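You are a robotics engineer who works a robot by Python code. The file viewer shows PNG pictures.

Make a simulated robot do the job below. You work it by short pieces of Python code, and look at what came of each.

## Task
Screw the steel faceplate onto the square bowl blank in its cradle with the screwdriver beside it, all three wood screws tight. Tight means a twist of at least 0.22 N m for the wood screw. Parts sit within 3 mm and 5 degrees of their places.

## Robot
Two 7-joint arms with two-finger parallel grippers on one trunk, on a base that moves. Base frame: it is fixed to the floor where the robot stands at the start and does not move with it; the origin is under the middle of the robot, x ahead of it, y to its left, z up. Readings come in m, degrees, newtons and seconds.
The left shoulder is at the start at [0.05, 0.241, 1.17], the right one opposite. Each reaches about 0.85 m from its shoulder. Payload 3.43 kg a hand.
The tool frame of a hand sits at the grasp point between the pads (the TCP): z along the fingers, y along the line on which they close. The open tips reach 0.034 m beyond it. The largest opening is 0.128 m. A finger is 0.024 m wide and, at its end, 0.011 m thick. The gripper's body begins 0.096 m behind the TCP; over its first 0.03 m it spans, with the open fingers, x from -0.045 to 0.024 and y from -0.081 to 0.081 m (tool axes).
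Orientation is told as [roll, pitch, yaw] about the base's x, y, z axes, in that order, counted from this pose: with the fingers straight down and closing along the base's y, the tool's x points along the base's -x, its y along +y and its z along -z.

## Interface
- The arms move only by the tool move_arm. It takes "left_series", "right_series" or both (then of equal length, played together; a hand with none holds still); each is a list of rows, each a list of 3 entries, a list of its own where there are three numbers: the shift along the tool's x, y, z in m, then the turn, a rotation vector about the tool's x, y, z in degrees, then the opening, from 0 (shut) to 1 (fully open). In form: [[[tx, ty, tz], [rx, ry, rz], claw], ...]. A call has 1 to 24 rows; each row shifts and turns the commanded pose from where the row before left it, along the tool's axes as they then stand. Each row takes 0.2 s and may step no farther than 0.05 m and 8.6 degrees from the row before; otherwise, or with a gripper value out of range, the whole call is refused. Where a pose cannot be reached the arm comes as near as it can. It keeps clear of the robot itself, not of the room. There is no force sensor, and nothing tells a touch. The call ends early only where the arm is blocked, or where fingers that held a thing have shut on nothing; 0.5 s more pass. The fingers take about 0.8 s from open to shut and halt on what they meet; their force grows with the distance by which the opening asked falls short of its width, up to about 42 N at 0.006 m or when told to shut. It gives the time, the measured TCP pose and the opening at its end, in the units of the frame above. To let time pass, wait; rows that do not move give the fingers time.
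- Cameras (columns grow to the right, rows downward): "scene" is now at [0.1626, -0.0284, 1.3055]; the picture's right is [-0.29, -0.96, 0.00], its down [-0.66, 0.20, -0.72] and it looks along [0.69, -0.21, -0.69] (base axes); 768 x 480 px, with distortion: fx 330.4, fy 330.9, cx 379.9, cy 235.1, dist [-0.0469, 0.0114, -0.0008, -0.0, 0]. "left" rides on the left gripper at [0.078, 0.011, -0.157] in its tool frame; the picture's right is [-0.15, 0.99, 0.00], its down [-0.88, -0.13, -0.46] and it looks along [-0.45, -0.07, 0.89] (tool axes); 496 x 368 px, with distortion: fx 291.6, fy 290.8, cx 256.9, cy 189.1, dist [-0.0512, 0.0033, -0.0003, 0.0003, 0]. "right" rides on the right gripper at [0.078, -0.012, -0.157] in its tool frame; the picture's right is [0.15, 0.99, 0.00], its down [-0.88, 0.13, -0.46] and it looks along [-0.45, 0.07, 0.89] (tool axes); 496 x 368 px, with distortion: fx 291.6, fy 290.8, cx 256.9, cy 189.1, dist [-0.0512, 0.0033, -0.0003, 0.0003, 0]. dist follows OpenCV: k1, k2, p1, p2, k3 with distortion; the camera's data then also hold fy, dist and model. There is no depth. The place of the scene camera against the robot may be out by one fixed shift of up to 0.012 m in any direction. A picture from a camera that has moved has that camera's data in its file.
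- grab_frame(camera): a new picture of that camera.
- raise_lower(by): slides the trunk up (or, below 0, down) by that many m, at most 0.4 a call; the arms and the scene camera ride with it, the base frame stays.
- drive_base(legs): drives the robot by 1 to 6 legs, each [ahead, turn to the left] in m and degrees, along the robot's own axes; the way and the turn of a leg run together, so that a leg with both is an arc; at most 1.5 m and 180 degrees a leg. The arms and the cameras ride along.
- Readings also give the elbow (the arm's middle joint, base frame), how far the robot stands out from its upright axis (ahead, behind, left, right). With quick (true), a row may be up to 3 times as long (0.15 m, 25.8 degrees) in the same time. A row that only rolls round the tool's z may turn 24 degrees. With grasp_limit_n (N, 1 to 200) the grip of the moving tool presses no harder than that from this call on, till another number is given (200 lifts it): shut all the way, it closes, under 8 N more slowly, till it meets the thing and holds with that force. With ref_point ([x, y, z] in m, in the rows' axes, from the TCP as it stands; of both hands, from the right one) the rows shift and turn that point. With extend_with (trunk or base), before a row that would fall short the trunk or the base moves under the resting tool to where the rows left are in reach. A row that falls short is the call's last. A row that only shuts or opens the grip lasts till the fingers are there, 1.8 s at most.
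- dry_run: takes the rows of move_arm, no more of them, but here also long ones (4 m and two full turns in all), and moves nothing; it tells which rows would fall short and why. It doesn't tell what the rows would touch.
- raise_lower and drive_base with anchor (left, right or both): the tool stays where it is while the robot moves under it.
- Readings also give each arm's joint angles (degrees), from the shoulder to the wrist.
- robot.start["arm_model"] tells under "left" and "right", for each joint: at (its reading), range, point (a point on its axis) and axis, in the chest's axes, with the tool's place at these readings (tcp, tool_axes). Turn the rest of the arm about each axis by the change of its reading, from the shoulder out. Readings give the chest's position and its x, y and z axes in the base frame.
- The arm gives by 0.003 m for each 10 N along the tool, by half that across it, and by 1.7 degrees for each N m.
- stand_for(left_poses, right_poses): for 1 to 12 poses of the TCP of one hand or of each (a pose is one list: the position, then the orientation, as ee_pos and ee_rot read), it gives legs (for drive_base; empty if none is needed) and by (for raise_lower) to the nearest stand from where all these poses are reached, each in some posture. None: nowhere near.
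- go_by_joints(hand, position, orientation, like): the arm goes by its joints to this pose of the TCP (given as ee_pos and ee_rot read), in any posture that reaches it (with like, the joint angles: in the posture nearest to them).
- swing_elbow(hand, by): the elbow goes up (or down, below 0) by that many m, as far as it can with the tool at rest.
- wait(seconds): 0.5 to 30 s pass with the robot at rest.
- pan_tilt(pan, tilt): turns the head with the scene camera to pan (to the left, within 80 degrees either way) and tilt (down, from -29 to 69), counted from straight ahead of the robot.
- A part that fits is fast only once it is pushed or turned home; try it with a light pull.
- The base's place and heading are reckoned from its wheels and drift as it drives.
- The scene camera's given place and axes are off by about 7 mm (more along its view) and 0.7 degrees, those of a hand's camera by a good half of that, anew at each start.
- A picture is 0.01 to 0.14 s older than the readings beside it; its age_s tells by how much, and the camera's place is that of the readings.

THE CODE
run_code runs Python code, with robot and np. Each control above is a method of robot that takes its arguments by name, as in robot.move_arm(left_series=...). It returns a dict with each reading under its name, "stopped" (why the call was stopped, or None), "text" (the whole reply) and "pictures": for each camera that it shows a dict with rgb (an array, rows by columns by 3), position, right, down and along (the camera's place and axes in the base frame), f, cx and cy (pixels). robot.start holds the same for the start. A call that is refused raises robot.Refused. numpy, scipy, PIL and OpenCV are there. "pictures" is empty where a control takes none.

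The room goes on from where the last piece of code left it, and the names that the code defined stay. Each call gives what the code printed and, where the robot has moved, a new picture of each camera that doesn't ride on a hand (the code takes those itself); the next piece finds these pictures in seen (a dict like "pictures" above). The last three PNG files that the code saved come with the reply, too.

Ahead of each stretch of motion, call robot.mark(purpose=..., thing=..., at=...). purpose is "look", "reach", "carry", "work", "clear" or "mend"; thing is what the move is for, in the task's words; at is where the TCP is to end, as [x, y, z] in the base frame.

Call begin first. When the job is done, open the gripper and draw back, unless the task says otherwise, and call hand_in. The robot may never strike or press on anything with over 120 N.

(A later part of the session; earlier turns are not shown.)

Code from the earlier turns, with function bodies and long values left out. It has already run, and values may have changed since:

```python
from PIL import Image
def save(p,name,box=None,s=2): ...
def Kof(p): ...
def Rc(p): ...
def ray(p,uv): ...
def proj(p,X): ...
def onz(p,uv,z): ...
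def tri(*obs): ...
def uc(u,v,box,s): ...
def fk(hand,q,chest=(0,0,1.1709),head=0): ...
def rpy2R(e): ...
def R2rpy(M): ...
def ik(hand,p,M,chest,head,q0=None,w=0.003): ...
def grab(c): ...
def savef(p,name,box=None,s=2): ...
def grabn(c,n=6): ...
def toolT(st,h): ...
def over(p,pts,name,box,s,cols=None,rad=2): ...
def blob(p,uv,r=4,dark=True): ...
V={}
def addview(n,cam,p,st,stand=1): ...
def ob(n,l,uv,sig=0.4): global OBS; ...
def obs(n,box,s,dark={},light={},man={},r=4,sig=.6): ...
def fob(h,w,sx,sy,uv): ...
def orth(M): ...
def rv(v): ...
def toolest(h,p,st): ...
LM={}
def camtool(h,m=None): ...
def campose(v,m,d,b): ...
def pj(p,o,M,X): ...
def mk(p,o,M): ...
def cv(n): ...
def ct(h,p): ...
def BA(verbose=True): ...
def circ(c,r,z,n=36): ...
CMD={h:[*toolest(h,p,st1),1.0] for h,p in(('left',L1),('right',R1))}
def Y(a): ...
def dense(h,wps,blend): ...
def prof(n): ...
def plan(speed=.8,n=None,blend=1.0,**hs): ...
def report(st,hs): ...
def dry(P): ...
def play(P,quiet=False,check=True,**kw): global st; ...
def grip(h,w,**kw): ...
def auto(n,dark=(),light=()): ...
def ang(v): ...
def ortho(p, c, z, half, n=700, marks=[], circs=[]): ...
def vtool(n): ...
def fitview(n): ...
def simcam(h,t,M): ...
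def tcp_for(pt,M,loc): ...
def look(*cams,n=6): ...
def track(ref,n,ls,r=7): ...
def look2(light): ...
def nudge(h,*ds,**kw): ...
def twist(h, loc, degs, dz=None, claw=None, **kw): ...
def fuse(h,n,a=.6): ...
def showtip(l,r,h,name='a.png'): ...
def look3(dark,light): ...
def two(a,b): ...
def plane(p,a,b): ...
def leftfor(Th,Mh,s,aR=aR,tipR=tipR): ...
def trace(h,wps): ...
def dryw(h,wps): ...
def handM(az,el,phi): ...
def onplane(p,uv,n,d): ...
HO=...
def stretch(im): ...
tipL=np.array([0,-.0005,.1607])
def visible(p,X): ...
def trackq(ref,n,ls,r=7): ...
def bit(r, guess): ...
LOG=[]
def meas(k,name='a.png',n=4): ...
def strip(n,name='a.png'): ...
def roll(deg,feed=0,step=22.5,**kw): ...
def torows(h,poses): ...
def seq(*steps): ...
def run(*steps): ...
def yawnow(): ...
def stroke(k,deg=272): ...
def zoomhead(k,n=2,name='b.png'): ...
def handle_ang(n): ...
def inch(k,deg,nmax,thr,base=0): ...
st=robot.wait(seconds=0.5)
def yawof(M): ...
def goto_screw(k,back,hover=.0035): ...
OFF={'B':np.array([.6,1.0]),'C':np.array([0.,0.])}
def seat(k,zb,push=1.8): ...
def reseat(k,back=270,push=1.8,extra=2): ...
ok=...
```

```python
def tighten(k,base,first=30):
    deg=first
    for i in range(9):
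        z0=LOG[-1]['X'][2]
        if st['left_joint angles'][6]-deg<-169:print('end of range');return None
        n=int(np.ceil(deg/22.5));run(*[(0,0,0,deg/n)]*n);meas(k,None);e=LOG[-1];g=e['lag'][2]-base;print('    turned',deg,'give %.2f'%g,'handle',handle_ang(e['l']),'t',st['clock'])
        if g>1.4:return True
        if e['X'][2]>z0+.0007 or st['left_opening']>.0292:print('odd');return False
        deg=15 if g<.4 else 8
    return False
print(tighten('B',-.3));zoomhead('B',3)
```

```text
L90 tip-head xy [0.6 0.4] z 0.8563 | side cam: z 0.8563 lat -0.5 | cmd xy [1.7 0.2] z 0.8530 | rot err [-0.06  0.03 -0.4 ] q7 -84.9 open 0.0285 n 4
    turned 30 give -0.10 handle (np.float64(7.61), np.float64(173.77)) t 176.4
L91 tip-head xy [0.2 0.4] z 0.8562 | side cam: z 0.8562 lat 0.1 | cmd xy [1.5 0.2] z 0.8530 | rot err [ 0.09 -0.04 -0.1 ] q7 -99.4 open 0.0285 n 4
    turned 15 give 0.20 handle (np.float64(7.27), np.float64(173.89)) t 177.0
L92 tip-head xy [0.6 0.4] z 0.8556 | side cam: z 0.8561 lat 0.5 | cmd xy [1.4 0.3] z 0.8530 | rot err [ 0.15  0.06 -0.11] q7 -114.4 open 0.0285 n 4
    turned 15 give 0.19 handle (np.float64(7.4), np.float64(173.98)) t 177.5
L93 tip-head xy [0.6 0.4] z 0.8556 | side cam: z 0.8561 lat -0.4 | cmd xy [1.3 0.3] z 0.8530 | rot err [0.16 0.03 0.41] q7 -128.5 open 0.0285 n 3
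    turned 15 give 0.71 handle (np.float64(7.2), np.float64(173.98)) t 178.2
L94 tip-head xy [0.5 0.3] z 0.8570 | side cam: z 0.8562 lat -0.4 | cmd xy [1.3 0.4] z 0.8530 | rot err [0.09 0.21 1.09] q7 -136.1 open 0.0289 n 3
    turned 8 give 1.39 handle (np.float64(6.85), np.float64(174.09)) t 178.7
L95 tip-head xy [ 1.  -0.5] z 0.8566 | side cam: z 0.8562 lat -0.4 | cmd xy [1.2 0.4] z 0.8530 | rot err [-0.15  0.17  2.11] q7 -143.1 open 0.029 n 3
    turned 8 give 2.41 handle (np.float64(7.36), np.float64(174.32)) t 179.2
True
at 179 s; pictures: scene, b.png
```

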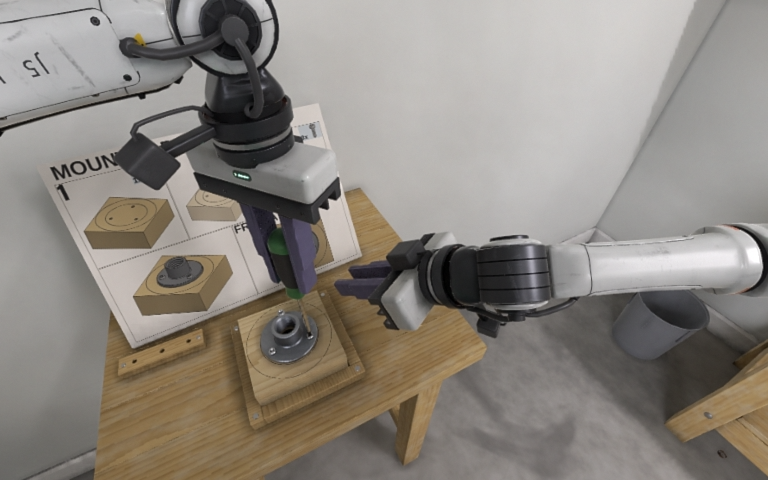

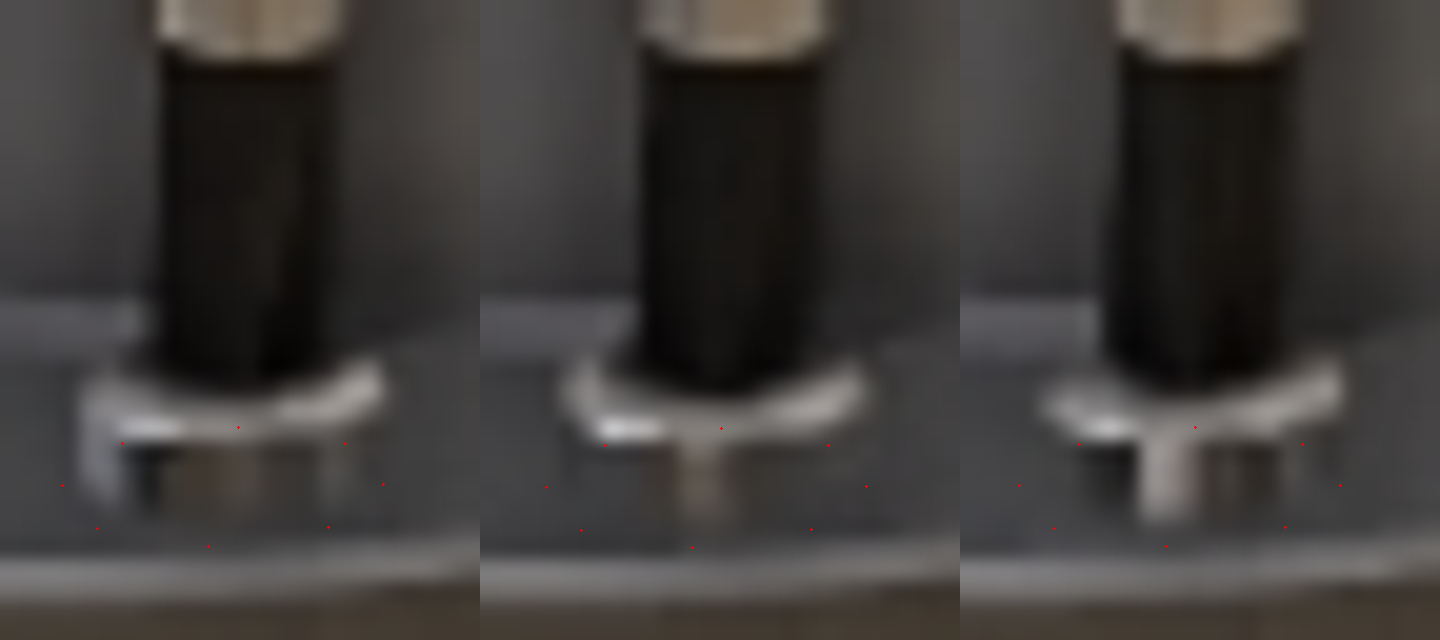

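```python
CMD['left'][0]=CMD['left'][0]+[-.0005,0,-.0035];CMD['left'][1]=rv([0,0,np.radians(-.5)])@CMD['left'][1]
def goto_screw(k,back,hover=.004):
    c,M,cl=CMD['left'];tgt=LM['s'+k]+[0,0,hover];ztop=.897
    robot.mark(purpose="carry",thing="screwdriver",at=[float(x) for x in tgt+[0,0,.16]])
    P=seq((0,0,5,-3.5),(0,0,10,0));rest=back-3.5
    while rest>14*8.5:
        c,M,_=P[-1];P.append((c,M@rv([0,0,np.radians(-23.5)]),cl));rest-=23.5
    c,M,_=P[-1];p0=c+M@tipL;n=max(8,int(np.ceil(rest/8.5)))
    W=np.array([p0,[*p0[:2],ztop],[*tgt[:2],ztop],tgt]);s=np.r_[0,np.cumsum(np.linalg.norm(np.diff(W,axis=0),axis=1))]
    lin=lambda u:np.array([np.interp(u,s,W[:,i]) for i in range(3)])
    for u in prof(n)*s[-1]:
        b=min(.01,u,s[-1]-u);p=np.mean([lin(u+d) for d in np.linspace(-b,b,9)],0)
        M=M@rv([0,0,np.radians(-rest/n)]);P.append((p-M@tipL,M,cl))
    print(len(P));play(dict(left=P),quiet=True)
y0=yawof(CMD['left'][1]);print(y0)
goto_screw('C',244-y0);meas('C');
save(V[LOG[-1]['r']]['p'],'b.png',(330,110,460,200),9)
```

```text
-59.398401847128966
24
L96 tip-head xy [0.1 0.7] z 0.8742 | side cam: z 0.8738 lat 0.7 | cmd xy [0. 0.] z 0.8760 | rot err [ 0.    0.06 -0.21] q7 140.5 open 0.0289 n 3
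at 184 s; pictures: scene, a.png, b.png
```

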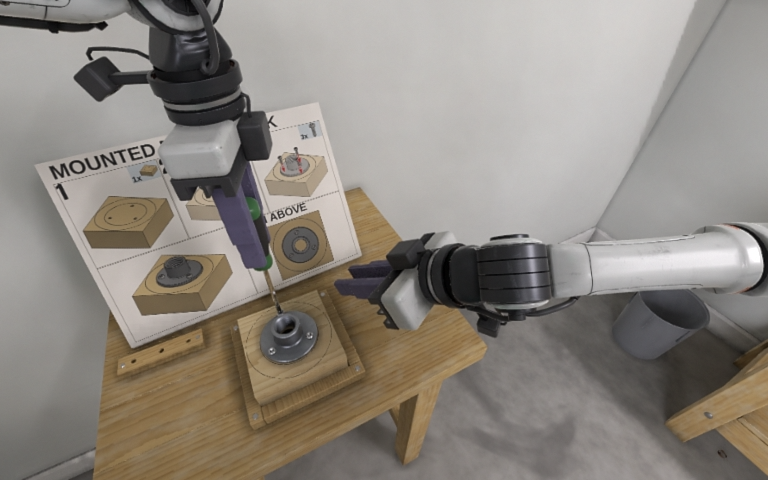

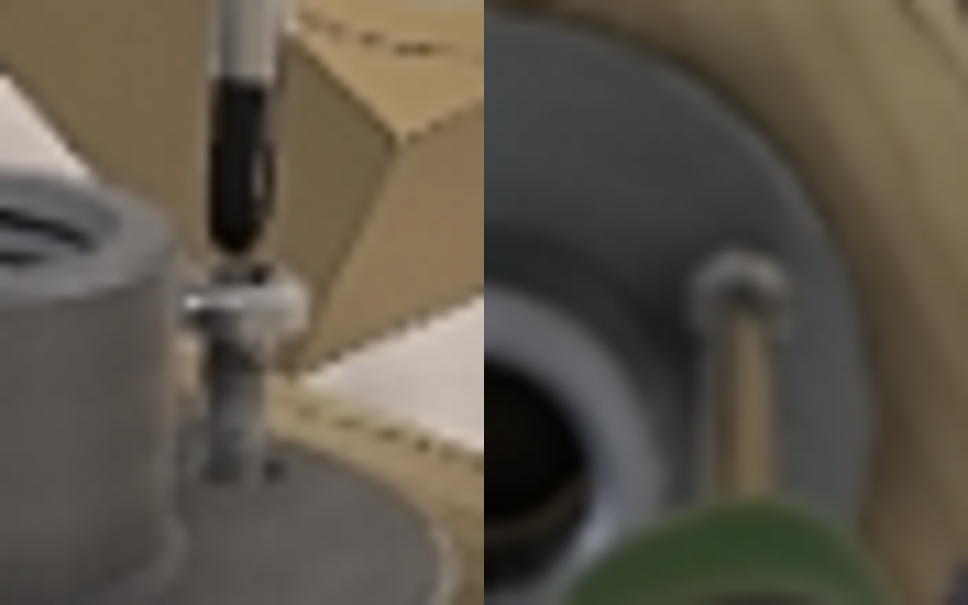

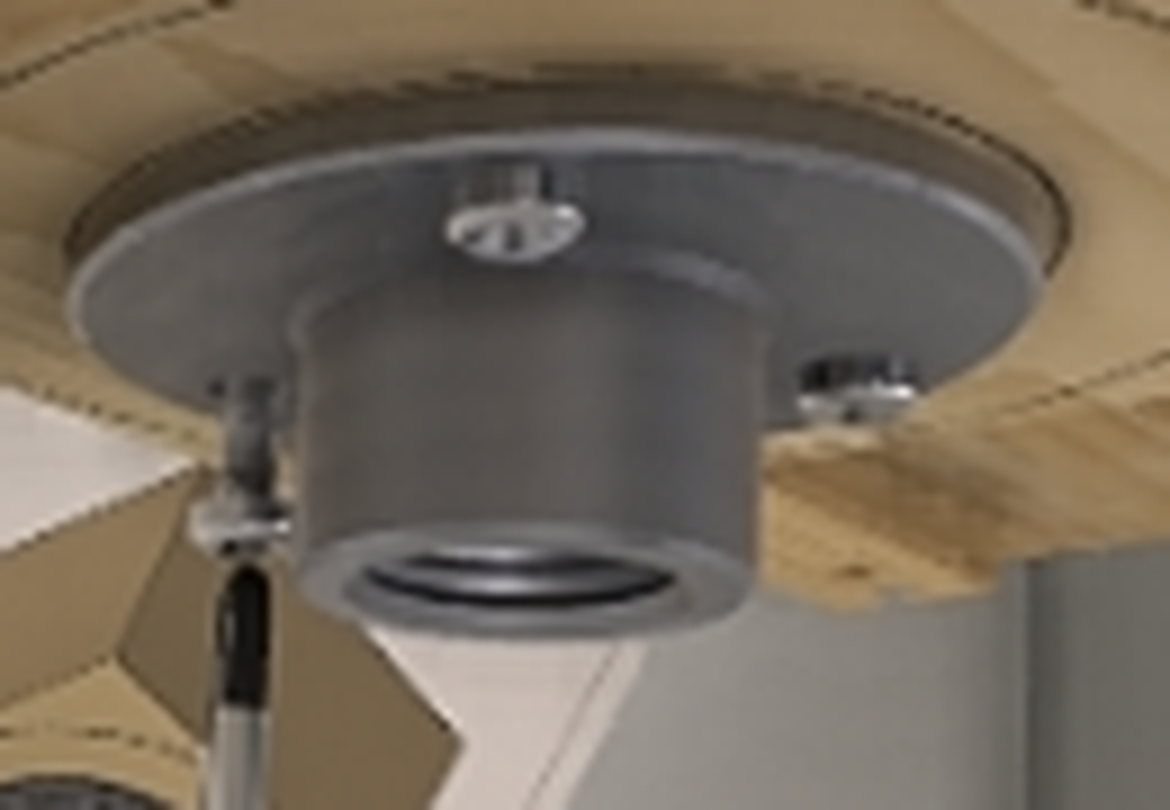

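```python
ims=[]
for n in('L45','L84','L89',LOG[-1]['l']):
    ims.append(over(ct('left',V[n]['p']),[[x,-.0005,.1446] for x in(.003,)]+[[0,-.0005+y,.12] for y in(-.003,.003)],None,(243,105,266,150),16))
Image.fromarray(np.hstack(ims)).save('a.png')
def collar(n):
    im=V[n]['p']['rgb'].astype(float);g=im[...,1]-im[...,0];vs=[]
    for u in (247,248,249,259,260,261):
        pr=g[129:141,u];lo,hi=pr[:3].mean(),pr[-3:].mean();w=np.clip((pr-lo)/(hi-lo),0,1);k=np.argmax(w>.5);vs.append(129+k-1+(.5-w[k-1])/(w[k]-w[k-1]))
    return round(float(np.mean(vs)),2)
print([(e['l'],collar(e['l']),float(handle_ang(e['l'])[1])) for e in LOG[::4]+LOG[-3:]])
```

```text
[('L42', 135.53, 174.43), ('L46', 135.53, 174.54), ('L50', 135.36, 174.46), ('L54', 135.28, 174.48), ('L58', 134.77, 174.35), ('L62', 134.73, 174.47), ('L66', 135.22, 174.06), ('L70', 134.91, 173.97), ('L74', 134.98, 174.13), ('L78', 134.96, 173.92), ('L82', 134.93, 173.89), ('L86', 134.77, 173.95), ('L90', 134.7, 173.77), ('L94', 134.64, 174.09), ('L94', 134.64, 174.09), ('L95', 134.29, 174.32), ('L96', 134.44, 174.43)]
at 184 s; pictures: a.png
```

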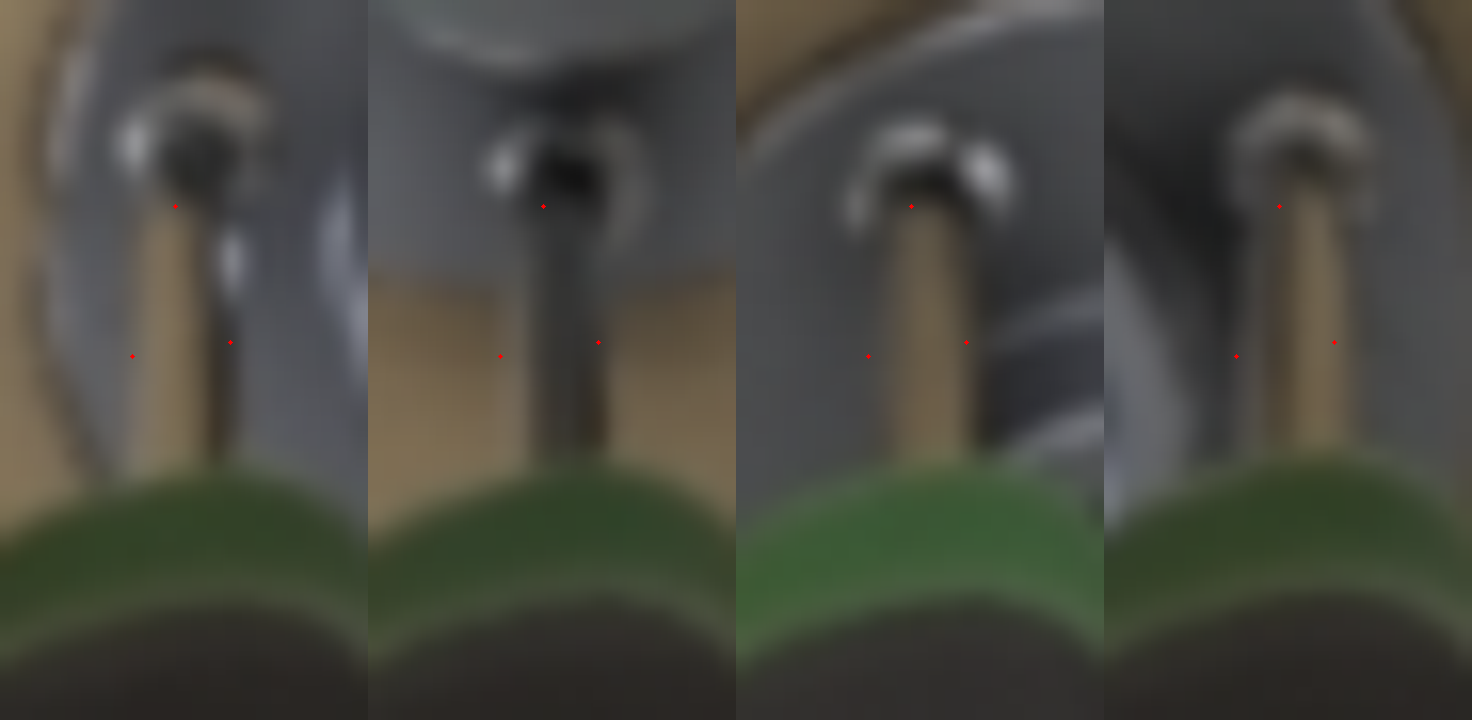

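```python
tipL=np.array([.0018,.0005,.1607])
def seq(*steps):
    c,M,k=CMD['left'];p=c+M@tipL;out=[]
    for dx,dy,dz,a in steps:
        p=p+np.array([dx,dy,dz])*1e-3;M=M@rv([0,0,np.radians(a)]);out.append((p-M@tipL,M,k))
    return out
meas('C',None)
def zfix():
    e=LOG[-1];dz=e['X'][2]-e['ctip'][2];CMD['left'][0]=CMD['left'][0]+[0,0,dz];e['ctip']=e['ctip']+[0,0,dz]
zfix();OFF['C']=(LOG[-1]['tip']-LM['sC'])[:2]*1e3+[.4,-.45];print(OFF)
robot.mark(purpose="work",thing="wood screw",at=[float(LM['sC'][0]),float(LM['sC'][1]),1.017])
ok=seat('C',.8692,2.5);print(ok)
try:
    if ok: stroke('C')
except robot.Refused as e: print('refused',e)
strip(3)
```

```text
L97 tip-head xy [1.8 1.8] z 0.8742 | side cam: z 0.8734 lat 0.7 | cmd xy [1.7 1.2] z 0.8760 | rot err [ 0.    0.06 -0.21] q7 140.5 open 0.0289 n 3
{'B': array([0.6, 1. ]), 'C': array([2.1579, 1.3784])}
L98 tip-head xy [1.4 0.6] z 0.8709 | side cam: z 0.8699 lat 0.3 | cmd xy [2.  0.9] z 0.8667 | rot err [ 0.15  0.08 -0.36] q7 140.0 open 0.0289 n 3
True
L99 tip-head xy [0.1 1. ] z 0.8687 | side cam: z 0.8679 lat 0.4 | cmd xy [2.  0.9] z 0.8647 | rot err [0.08 0.33 0.87] q7 -123.6 open 0.0289 n 4
   advance 1.94 of 1.99 lag [0.06 0.24 0.83] [-0.2, 0.4, -27.1] t 188.1
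at 188 s; pictures: scene, a.png
```

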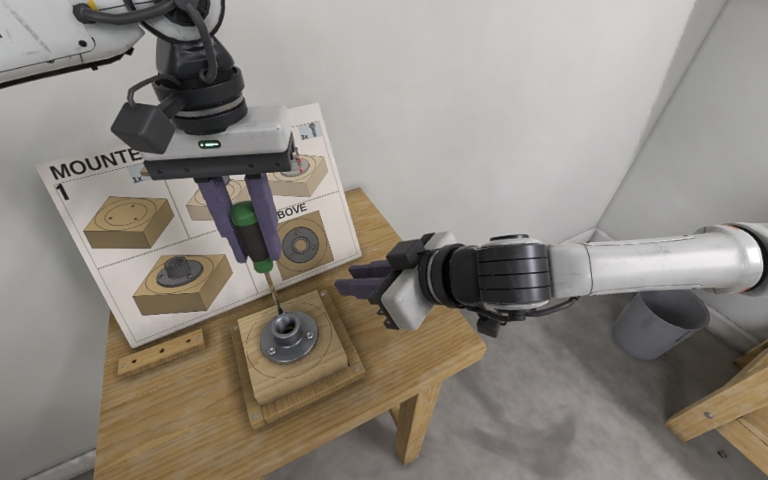

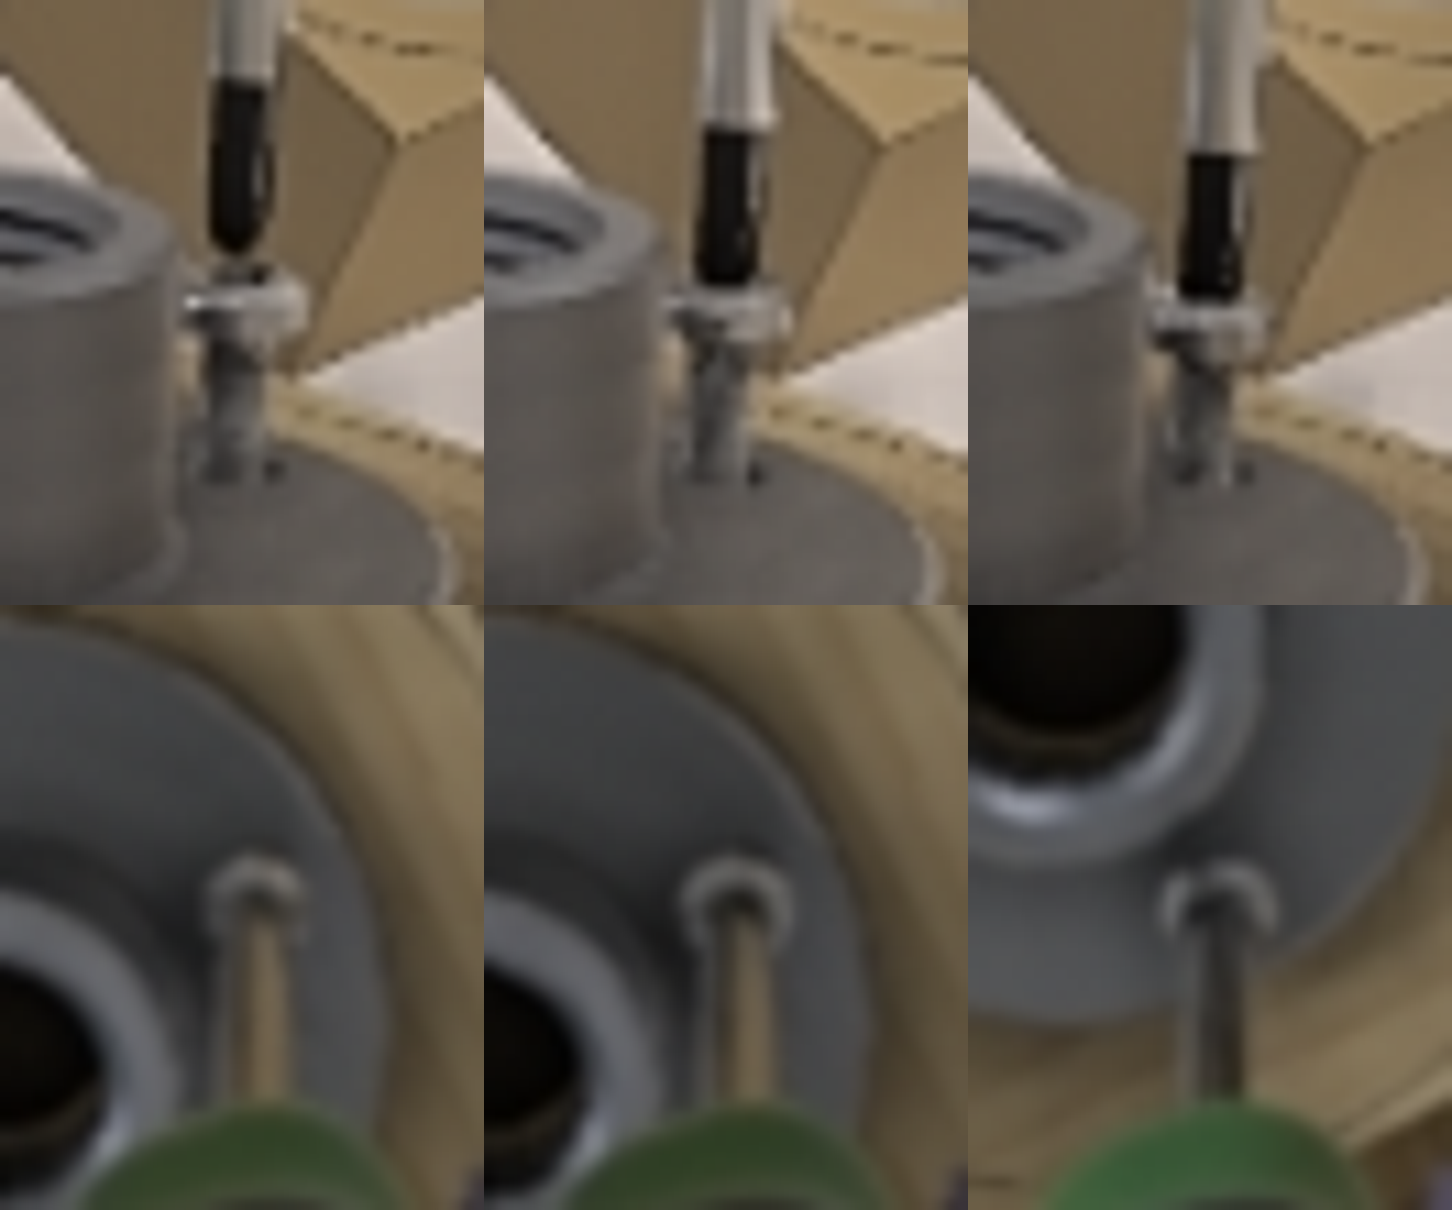

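```python
OFF['C']=np.array([1.5,1.0])
def reseat(k,back=270,push=2.5,extra=2):
    zb=LOG[-1]['X'][2];cz=LOG[-1]['ctip'][2];up=(zb+.007-cz)*1e3;n=int(np.ceil(back/22.6))
    run((0,0,up*.45,-extra),(0,0,up*.55,0),*[(0,0,0,-back/n)]*n);meas(k,None)
    if abs(LOG[-1]['X'][2]-LOG[-1]['tip'][2])>.002: return False
    zfix();return seat(k,zb,push)
for i in range(3):
    if not reseat('C'):print('not seated');break
    if not stroke('C'):print('no advance');break
strip(3)
```

```text
L100 tip-head xy [2.2 0.8] z 0.8769 | side cam: z 0.8761 lat -0.2 | cmd xy [2.  0.9] z 0.8749 | rot err [ 0.1   0.08 -0.35] q7 139.7 open 0.0289 n 3
L101 tip-head xy [1.4 0.7] z 0.8685 | side cam: z 0.8676 lat 0.3 | cmd xy [1.5 1. ] z 0.8654 | rot err [-0.18  0.02  0.1 ] q7 140.6 open 0.0289 n 3
L102 tip-head xy [0.1 1.2] z 0.8664 | side cam: z 0.8659 lat 0.4 | cmd xy [1.5 1. ] z 0.8634 | rot err [-0.07  0.33  1.16] q7 -123.1 open 0.0289 n 4
   advance 1.68 of 1.99 lag [-0.05  0.34  1.13] [-0.2, 0.3, -26.8] t 195.2
L103 tip-head xy [2.3 2. ] z 0.8727 | side cam: z 0.8717 lat 0.6 | cmd xy [1.5 1. ] z 0.8729 | rot err [ 0.19 -0.04 -0.05] q7 139.9 open 0.0289 n 2
L104 tip-head xy [1.2 0.5] z 0.8663 | side cam: z 0.8656 lat 0.4 | cmd xy [0.9 0.3] z 0.8634 | rot err [ 0.26 -0.16 -0.26] q7 140.1 open 0.0289 n 3
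L105 tip-head xy [0.2 1.1] z 0.8646 | side cam: z 0.8638 lat 0.2 | cmd xy [0.9 0.3] z 0.8614 | rot err [0.08 0.35 1.03] q7 -123.2 open 0.0289 n 4
   advance 1.79 of 1.99 lag [0.13 0.32 1.01] [-0.2, 0.4, -26.9] t 202.0
L106 tip-head xy [1.7 1.5] z 0.8713 | side cam: z 0.8711 lat 0.6 | cmd xy [0.9 0.3] z 0.8708 | rot err [-0.07 -0.07 -0.42] q7 139.5 open 0.0289 n 3
L107 tip-head xy [1.3 0.7] z 0.8645 | side cam: z 0.8638 lat 0.5 | cmd xy [ 0.8 -0.1] z 0.8613 | rot err [-0.29 -0.1  -0.29] q7 140.0 open 0.0289 n 3
L108 tip-head xy [0.5 1.1] z 0.8622 | side cam: z 0.8619 lat 0.3 | cmd xy [ 0.8 -0.1] z 0.8593 | rot err [0.12 0.18 0.95] q7 -123.3 open 0.0289 n 4
   advance 1.96 of 1.99 lag [0.15 0.16 1.01] [0.0, 0.2, -27.0] t 209.1
at 209 s; pictures: scene, a.png
```

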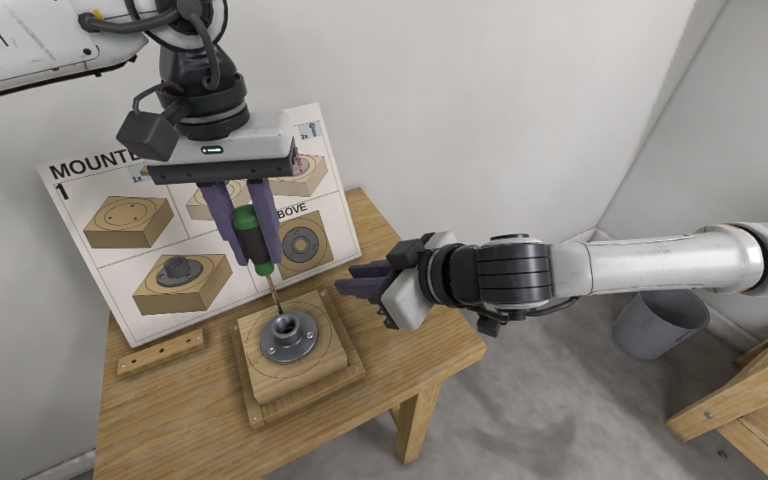

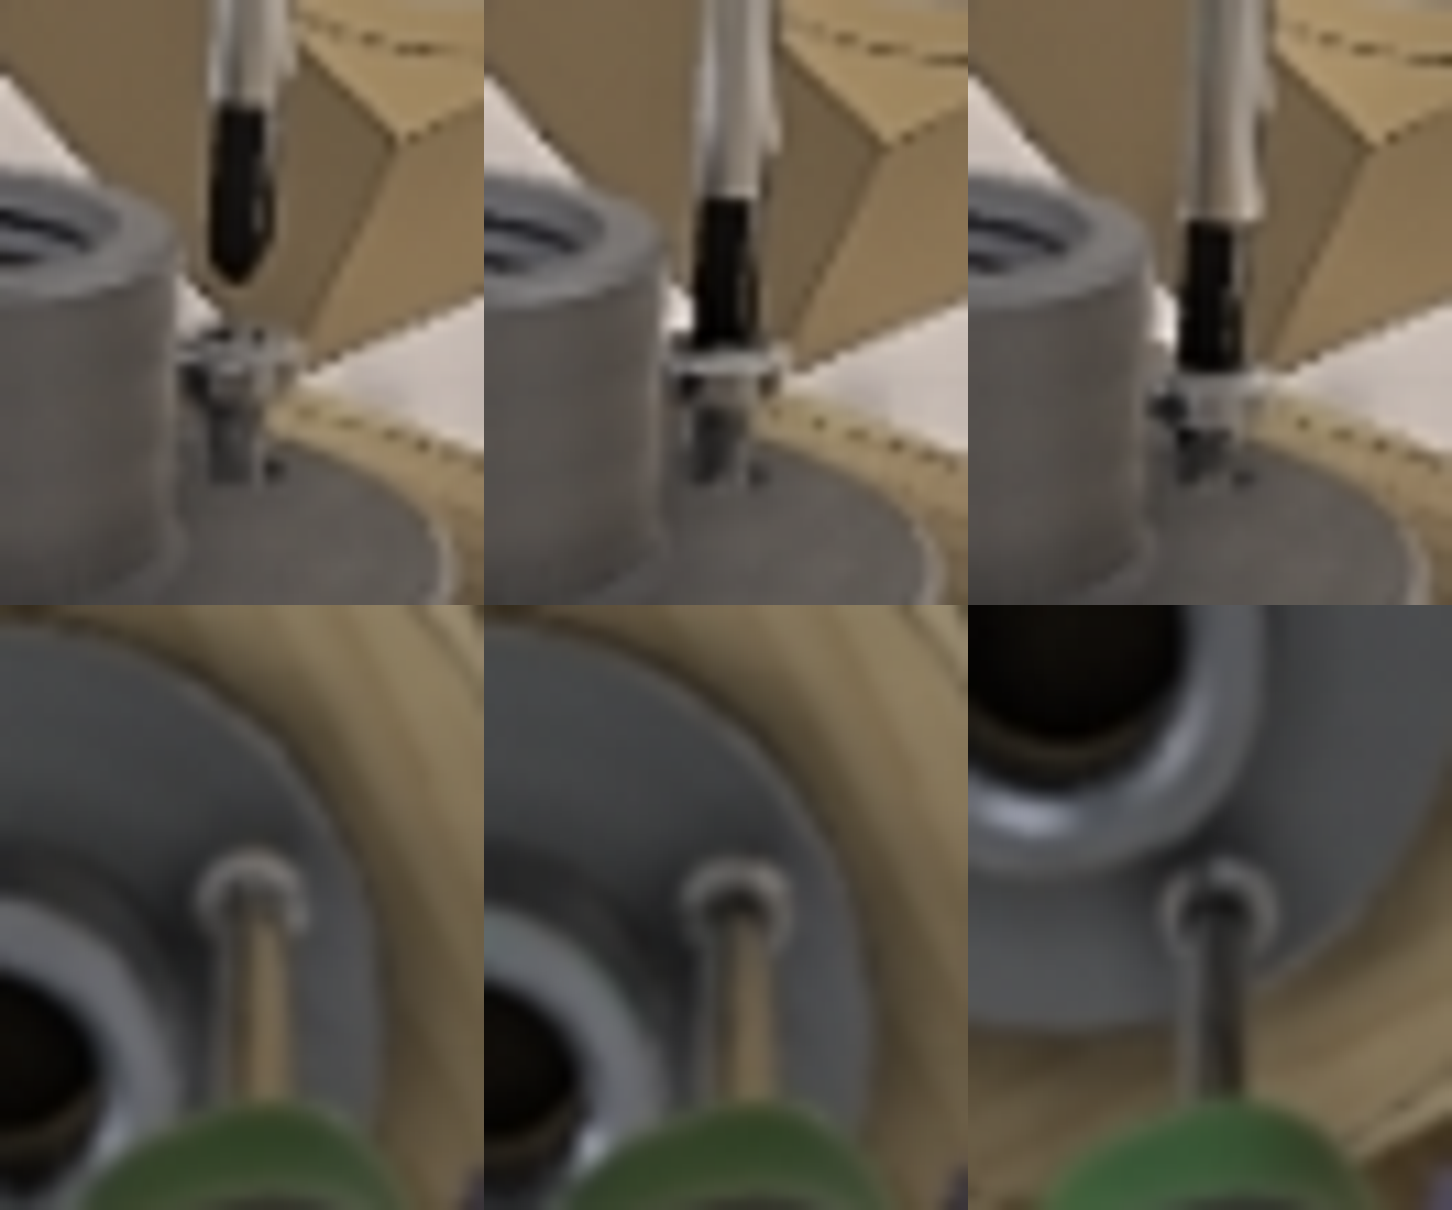

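```python
ok=True
for i in range(2):
    if not reseat('C'):print('not seated');ok=False;break
    if not stroke('C'):print('no advance');ok=False;break
if ok:
    zb=LOG[-1]['X'][2];deg=min(240,(zb-.8562)/.00263*360-10);print(deg)
    if reseat('C',push=5): stroke('C',deg)
zoomhead('C',3)
```

```text
L109 tip-head xy [2.  0.9] z 0.8683 | side cam: z 0.8675 lat 0.3 | cmd xy [ 0.8 -0.1] z 0.8689 | rot err [-0.05 -0.07 -0.23] q7 139.5 open 0.0289 n 3
L110 tip-head xy [1.3 0.4] z 0.8630 | side cam: z 0.8618 lat 0.4 | cmd xy [ 0.4 -0. ] z 0.8594 | rot err [-0.33 -0.01 -0.31] q7 139.6 open 0.0289 n 3
L111 tip-head xy [0.3 0.9] z 0.8612 | side cam: z 0.8599 lat 0.3 | cmd xy [ 0.4 -0. ] z 0.8574 | rot err [0.01 0.05 0.91] q7 -123.0 open 0.0289 n 4
   advance 1.83 of 1.99 lag [0.04 0.06 0.9 ] [0.0, 0.1, -27.0] t 216.2
L112 tip-head xy [1.3 1.2] z 0.8672 | side cam: z 0.8666 lat 0.7 | cmd xy [ 0.4 -0. ] z 0.8669 | rot err [ 0.06 -0.04 -0.2 ] q7 139.2 open 0.0289 n 3
L113 tip-head xy [1.2 0.5] z 0.8601 | side cam: z 0.8597 lat 0.3 | cmd xy [ 0.4 -0. ] z 0.8574 | rot err [-0.29 -0.   -0.27] q7 139.4 open 0.0289 n 3
L114 tip-head xy [0.5 1. ] z 0.8584 | side cam: z 0.8580 lat 0.4 | cmd xy [ 0.4 -0. ] z 0.8555 | rot err [-0.28  0.29 -0.49] q7 -124.7 open 0.0289 n 4
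   advance 1.75 of 1.99 lag [-0.31  0.32 -0.51] [-0.4, 0.1, -28.5] t 223.3
231.2200629255247
L115 tip-head xy [1.5 2. ] z 0.8649 | side cam: z 0.8649 lat 1.2 | cmd xy [ 0.4 -0. ] z 0.8650 | rot err [ 0.09 -0.06 -0.24] q7 139.2 open 0.0289 n 3
L116 tip-head xy [1.2 0.3] z 0.8586 | side cam: z 0.8580 lat 0.5 | cmd xy [ 0.4 -0.7] z 0.8530 | rot err [-0.1  -0.17 -0.42] q7 139.3 open 0.0289 n 3
L117 tip-head xy [-0.1  0.9] z 0.8566 | side cam: z 0.8564 lat -0.2 | cmd xy [ 0.4 -0.7] z 0.8513 | rot err [-0.21  0.11 -0.12] q7 -84.1 open 0.0289 n 4
   advance 1.53 of 1.69 lag [-0.18  0.14 -0.1 ] [-0.2, 0.1, 12.6] t 229.8
at 230 s; pictures: scene, b.png
```

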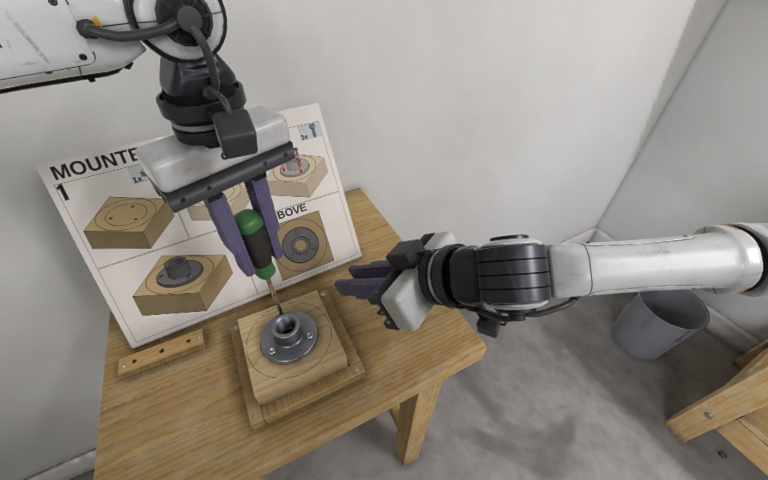

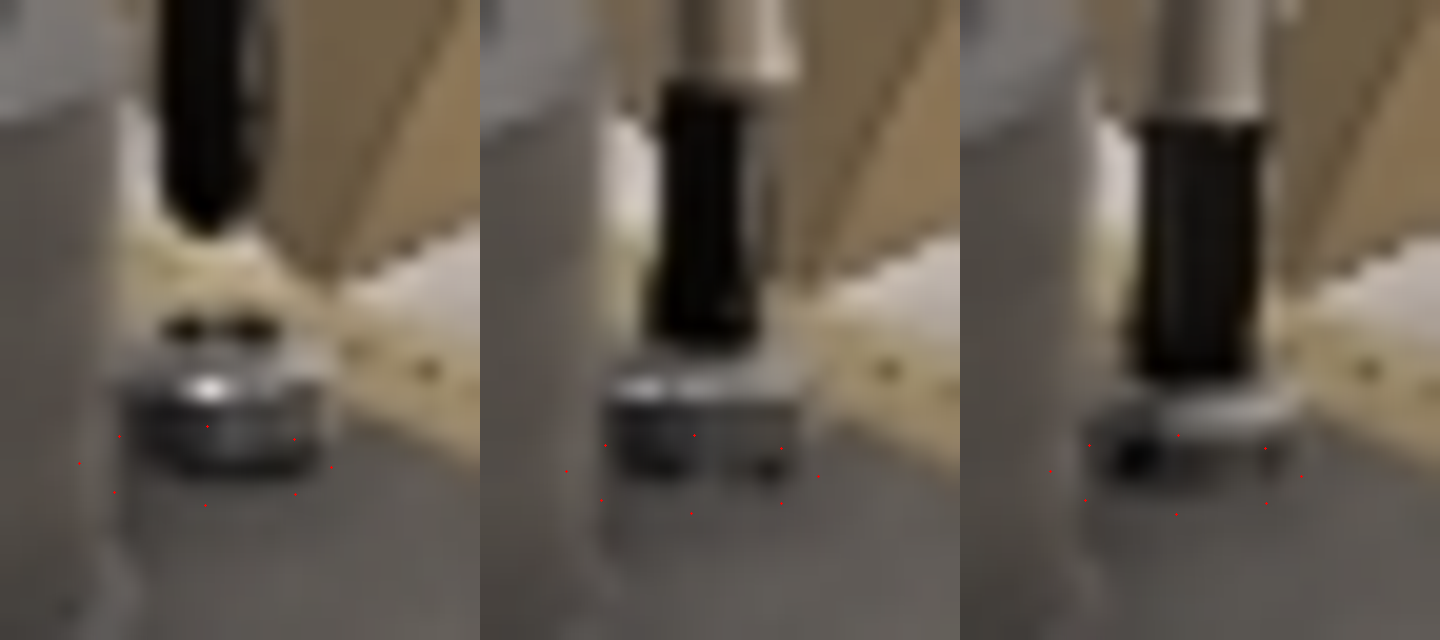

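```python
def tighten(k,base,first=30,thr=1.55):
    deg=first
    for i in range(9):
        z0=LOG[-1]['X'][2]
        if st['left_joint angles'][6]-deg<-169:print('end of range');return None
        n=int(np.ceil(deg/22.5));run(*[(0,0,0,deg/n)]*n);meas(k,None);e=LOG[-1];g=e['lag'][2]-base;print('    turned',deg,'give %.2f'%g,'handle',handle_ang(e['l']),'t',st['clock'])
        if g>thr:return True
        if e['X'][2]>z0+.0007 or st['left_opening']>.0294:print('odd');return False
        deg=16 if g<.4 else (10 if g<1.1 else 5)
    return False
print(tighten('C',-.2));zoomhead('C',3)
```

```text
L118 tip-head xy [0.4 0.9] z 0.8564 | side cam: z 0.8560 lat -0.1 | cmd xy [ 0.4 -0.7] z 0.8513 | rot err [-0.18  0.19 -0.32] q7 -113.9 open 0.0289 n 4
    turned 30 give -0.12 handle (np.float64(7.33), np.float64(174.24)) t 230.9
L119 tip-head xy [0.6 0.9] z 0.8565 | side cam: z 0.8560 lat 0.4 | cmd xy [ 0.4 -0.7] z 0.8513 | rot err [-0.22  0.34  0.54] q7 -129.1 open 0.0289 n 4
    turned 16 give 0.74 handle (np.float64(7.42), np.float64(174.3)) t 231.6
L120 tip-head xy [0.5 0.8] z 0.8568 | side cam: z 0.8558 lat -0.4 | cmd xy [ 0.4 -0.7] z 0.8513 | rot err [0.06 0.06 1.21] q7 -138.0 open 0.0289 n 3
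    turned 10 give 1.41 handle (np.float64(7.4), np.float64(174.2)) t 232.3
L121 tip-head xy [0.7 0.9] z 0.8566 | side cam: z 0.8557 lat -0.5 | cmd xy [ 0.4 -0.7] z 0.8513 | rot err [0.13 0.2  1.73] q7 -142.5 open 0.0289 n 3
    turned 5 give 1.93 handle (np.float64(7.44), np.float64(174.28)) t 232.9
True
at 233 s; pictures: scene, b.png
```

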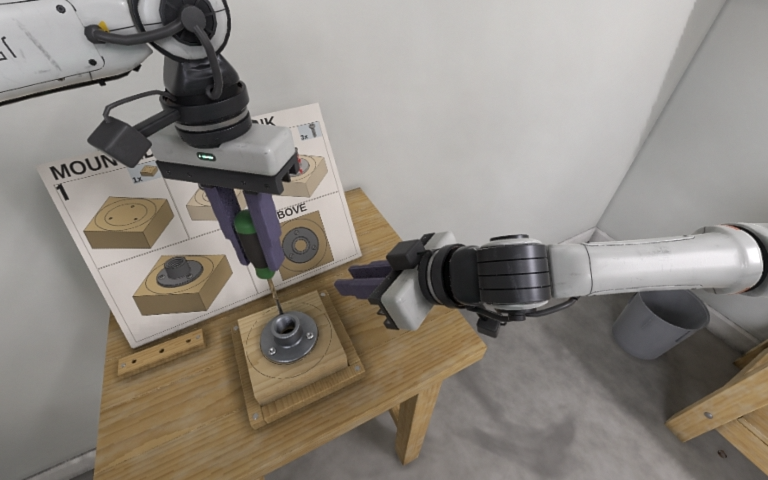

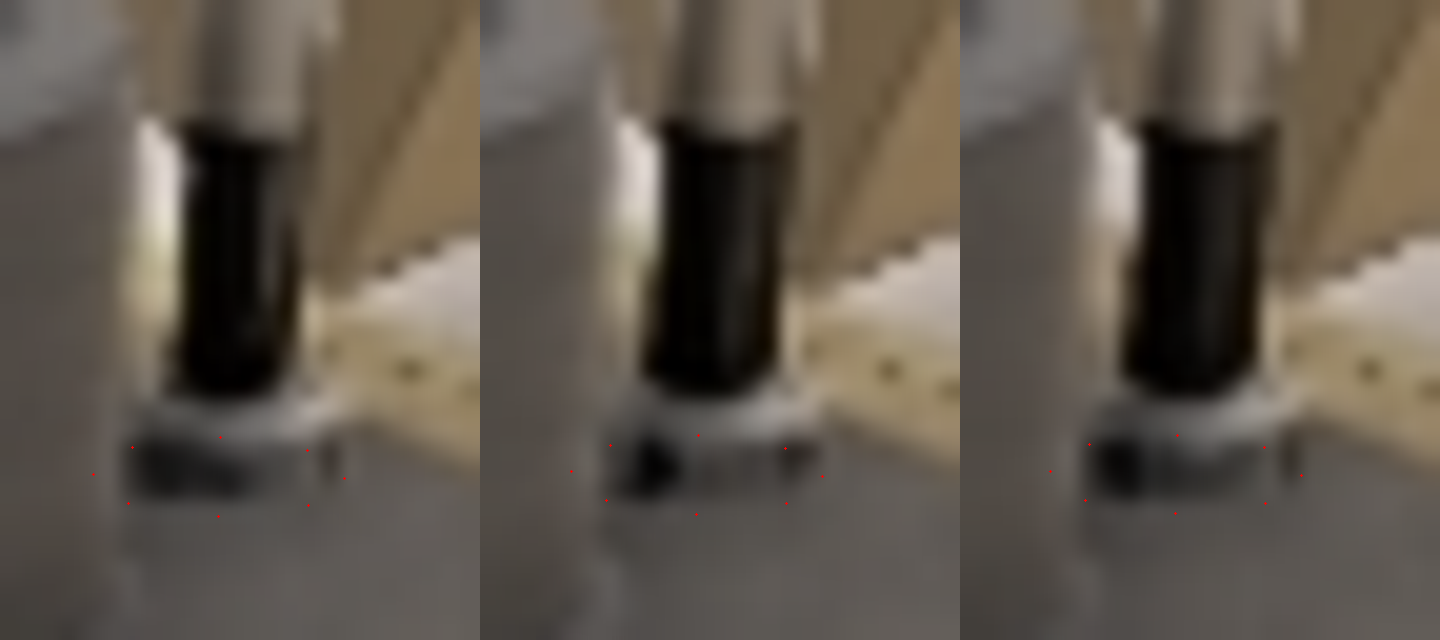

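```python
Tl,Ml=HO['lm'];Tr,Mr=HO['rm']
robot.mark(purpose="carry",thing="screwdriver",at=[float(x) for x in Tl])
fuse('right',LOG[-1]['r'],.8)
A1=seq((0,0,5,-2.5),(0,0,8,0),(0,0,16,-8),(0,0,16,-8.5),*[(0,0,0,-23)]*5)
keep=list(CMD['left']);CMD['left']=list(A1[-1])
P=plan(left=[(Tl,Ml)],right=[(Tr-.04*Mr[:,2],Mr,.03)],speed=.9,blend=.5);CMD['left']=keep
P['left']=A1+P['left'];P['right']=[tuple(CMD['right'])]*4+plan(right=[(Tr-.04*Mr[:,2],Mr,.03)],n=len(P['left'])-4)['right']
mind=1
for (p,M,_),(q,N,_) in zip(P['right'],P['left']):
    F=np.array([p+M@[x,y,z] for x in(-.012,.012) for y in(-.026,-.015,.015,.026) for z in np.linspace(-.09,.034,12)]);Dd=np.array([q+N@[0,0,z] for z in np.linspace(.0,.16,20)])
    d=np.linalg.norm(F[:,None]-Dd[None],axis=2).min();mind=min(mind,d);print((q+N@tipL).round(3),round(d,3))
if mind>.025 and min((q+N@tipL)[2] for q,N,_ in P['left'][9:])>.891:
    play(P)
    l,r,s=look('left','right','scene');save(V[l]['p'],'a.png',None,2.5);save(V[r]['p'],'b.png',None,2)
```

```text
[ 0.682 -0.211  0.856] 0.079
[ 0.682 -0.211  0.864] 0.079
[ 0.682 -0.211  0.88 ] 0.079
[ 0.682 -0.211  0.896] 0.079
[ 0.682 -0.211  0.896] 0.079
[ 0.682 -0.211  0.896] 0.076
[ 0.682 -0.211  0.896] 0.074
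[ 0.682 -0.211  0.896] 0.071
[ 0.682 -0.211  0.896] 0.069
[ 0.678 -0.211  0.897] 0.066
[ 0.669 -0.213  0.898] 0.061
[ 0.659 -0.216  0.9  ] 0.055
[ 0.65  -0.22   0.903] 0.051
[ 0.642 -0.225  0.906] 0.046
[ 0.636 -0.23   0.911] 0.041
[ 0.63  -0.235  0.915] 0.036
[ 0.626 -0.241  0.921] 0.031
[ 0.623 -0.246  0.927] 0.028
[ 0.622 -0.252  0.933] 0.026
[ 0.622 -0.256  0.938] 0.026
[ 0.622 -0.258  0.94 ] 0.027
left [ 0.6665 -0.1633  1.0653] [39.3, 0.1, 153.5] open 0.0289 err mm [2.3 1.8 0.4] deg [-0.03  0.39 -0.39] q [108.8, 43.4, -101.2, 97.4, -45.3, 64.9, 35.0]
right [ 0.6146 -0.2698  1.0102] [-8.4, -87.0, 72.3] open 0.0288 err mm [ 1.1  0.6 -0.7] deg [-0.17  0.16  0.23] q [90.1, 58.6, -119.3, 113.3, -148.0, -31.8, -140.7]
t 237.3 chest [0.2177, -0.1039, 1.1701] stopped None
['L122', 'R122', 'S122']
at 237 s; pictures: scene, a.png, b.png
```

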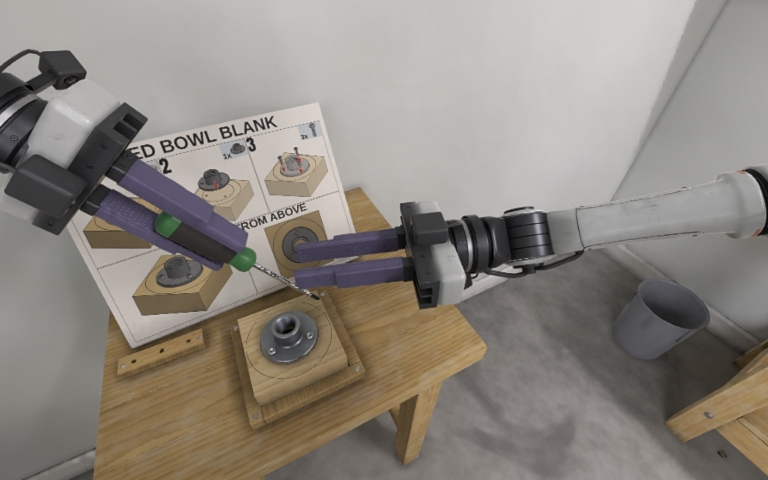

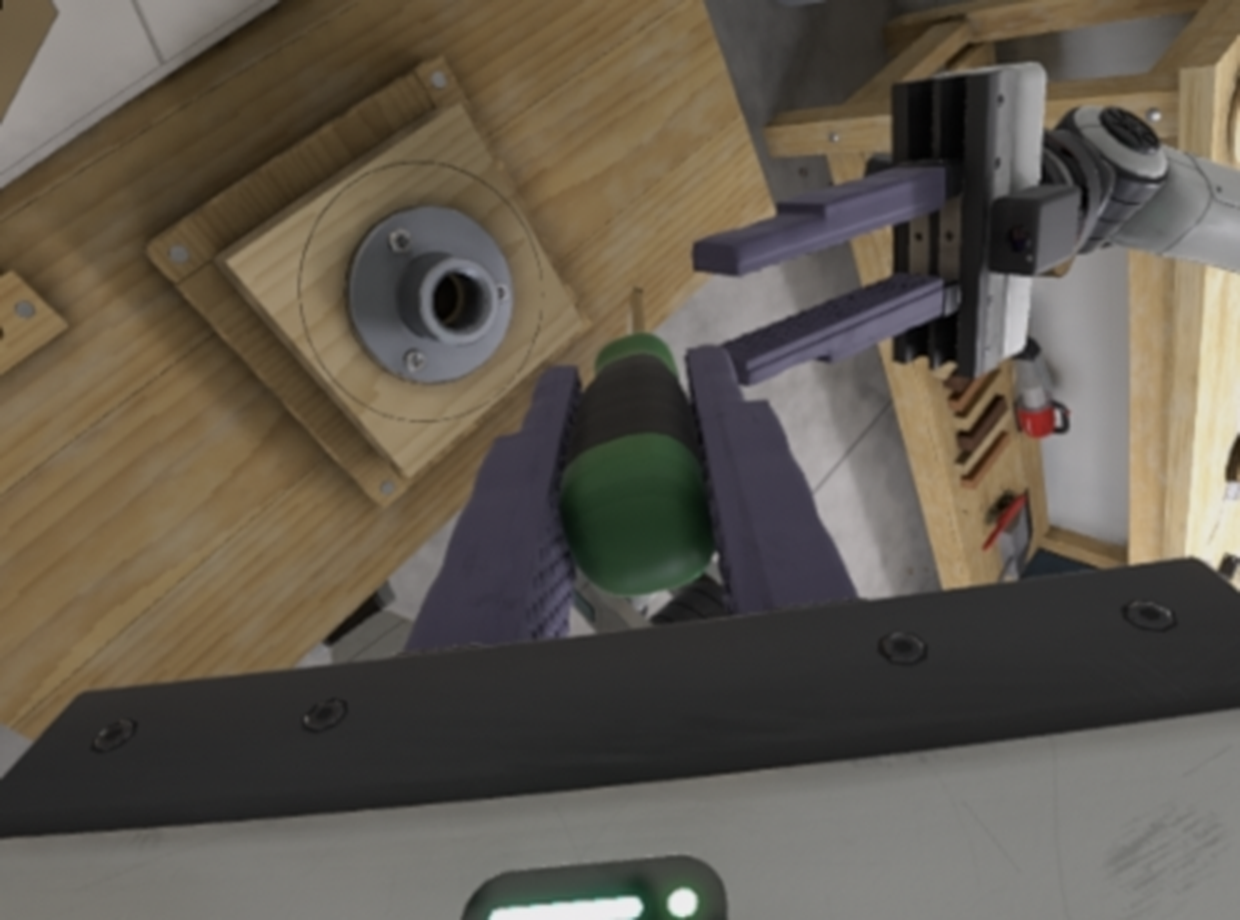

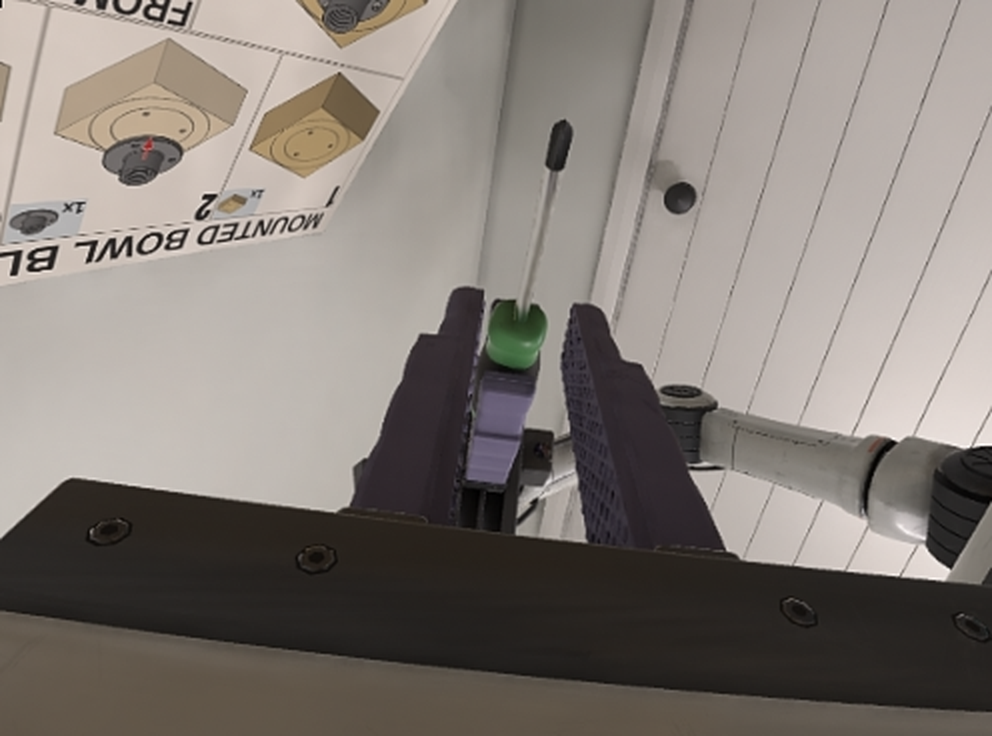

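```python
auto(l,[],['nFL','nBL','nBR']);fitview(l)
tl,Mlv=vtool(l);fuse('left',l,.7);fuse('right',r,.6)
relp=Ml.T@(Tr-Tl);relM=Ml.T@Mr
Q=rv(np.radians([-.3,.55,0]));relp=tipL+Q@(relp-np.array([0,-.0005,.1607]));relM=Q@relM
Tr2,Mr2=tl+Mlv@relp,Mlv@relM;print(Tr2,Tr)
robot.mark(purpose="reach",thing="screwdriver",at=[float(x) for x in Tr2])
play(plan(right=[(Tr2,Mr2,.022)],speed=.3,blend=0))
l,r,s=look('left','right','scene',n=3)
Image.fromarray(np.hstack([over(cv(n),[],None,(200,40,330,270),5) for n in('R40',r)])).save('b.png')
Image.fromarray(np.vstack([over(cv(n),[],None,(200,220,360,320),6) for n in('S40',s)])).save('a.png')
```

```text
L122 nFL [ 1.2 -0.4]; L122 nBL [ 1.2 -0.2]; L122 nBR [ 0.7 -0.6]; 
L122 d [ 0.25  0.7  -0.21] res 1.02 tool [ 0.6664 -0.1628  1.0657]
[ 0.6335 -0.233   1.0104] [ 0.6313 -0.2346  1.0089]
right [ 0.634  -0.2331  1.0093] [-16.5, -86.9, 79.9] open 0.0218 err mm [ 0.5 -0.1 -1.1] deg [ 0.06 -0.31 -0.18] q [85.3, 52.6, -113.1, 112.4, -143.4, -25.7, -145.0]
t 238.6 chest [0.2176, -0.104, 1.1701] stopped None
['L123', 'R123', 'S123']
at 239 s; pictures: scene, b.png, a.png
```

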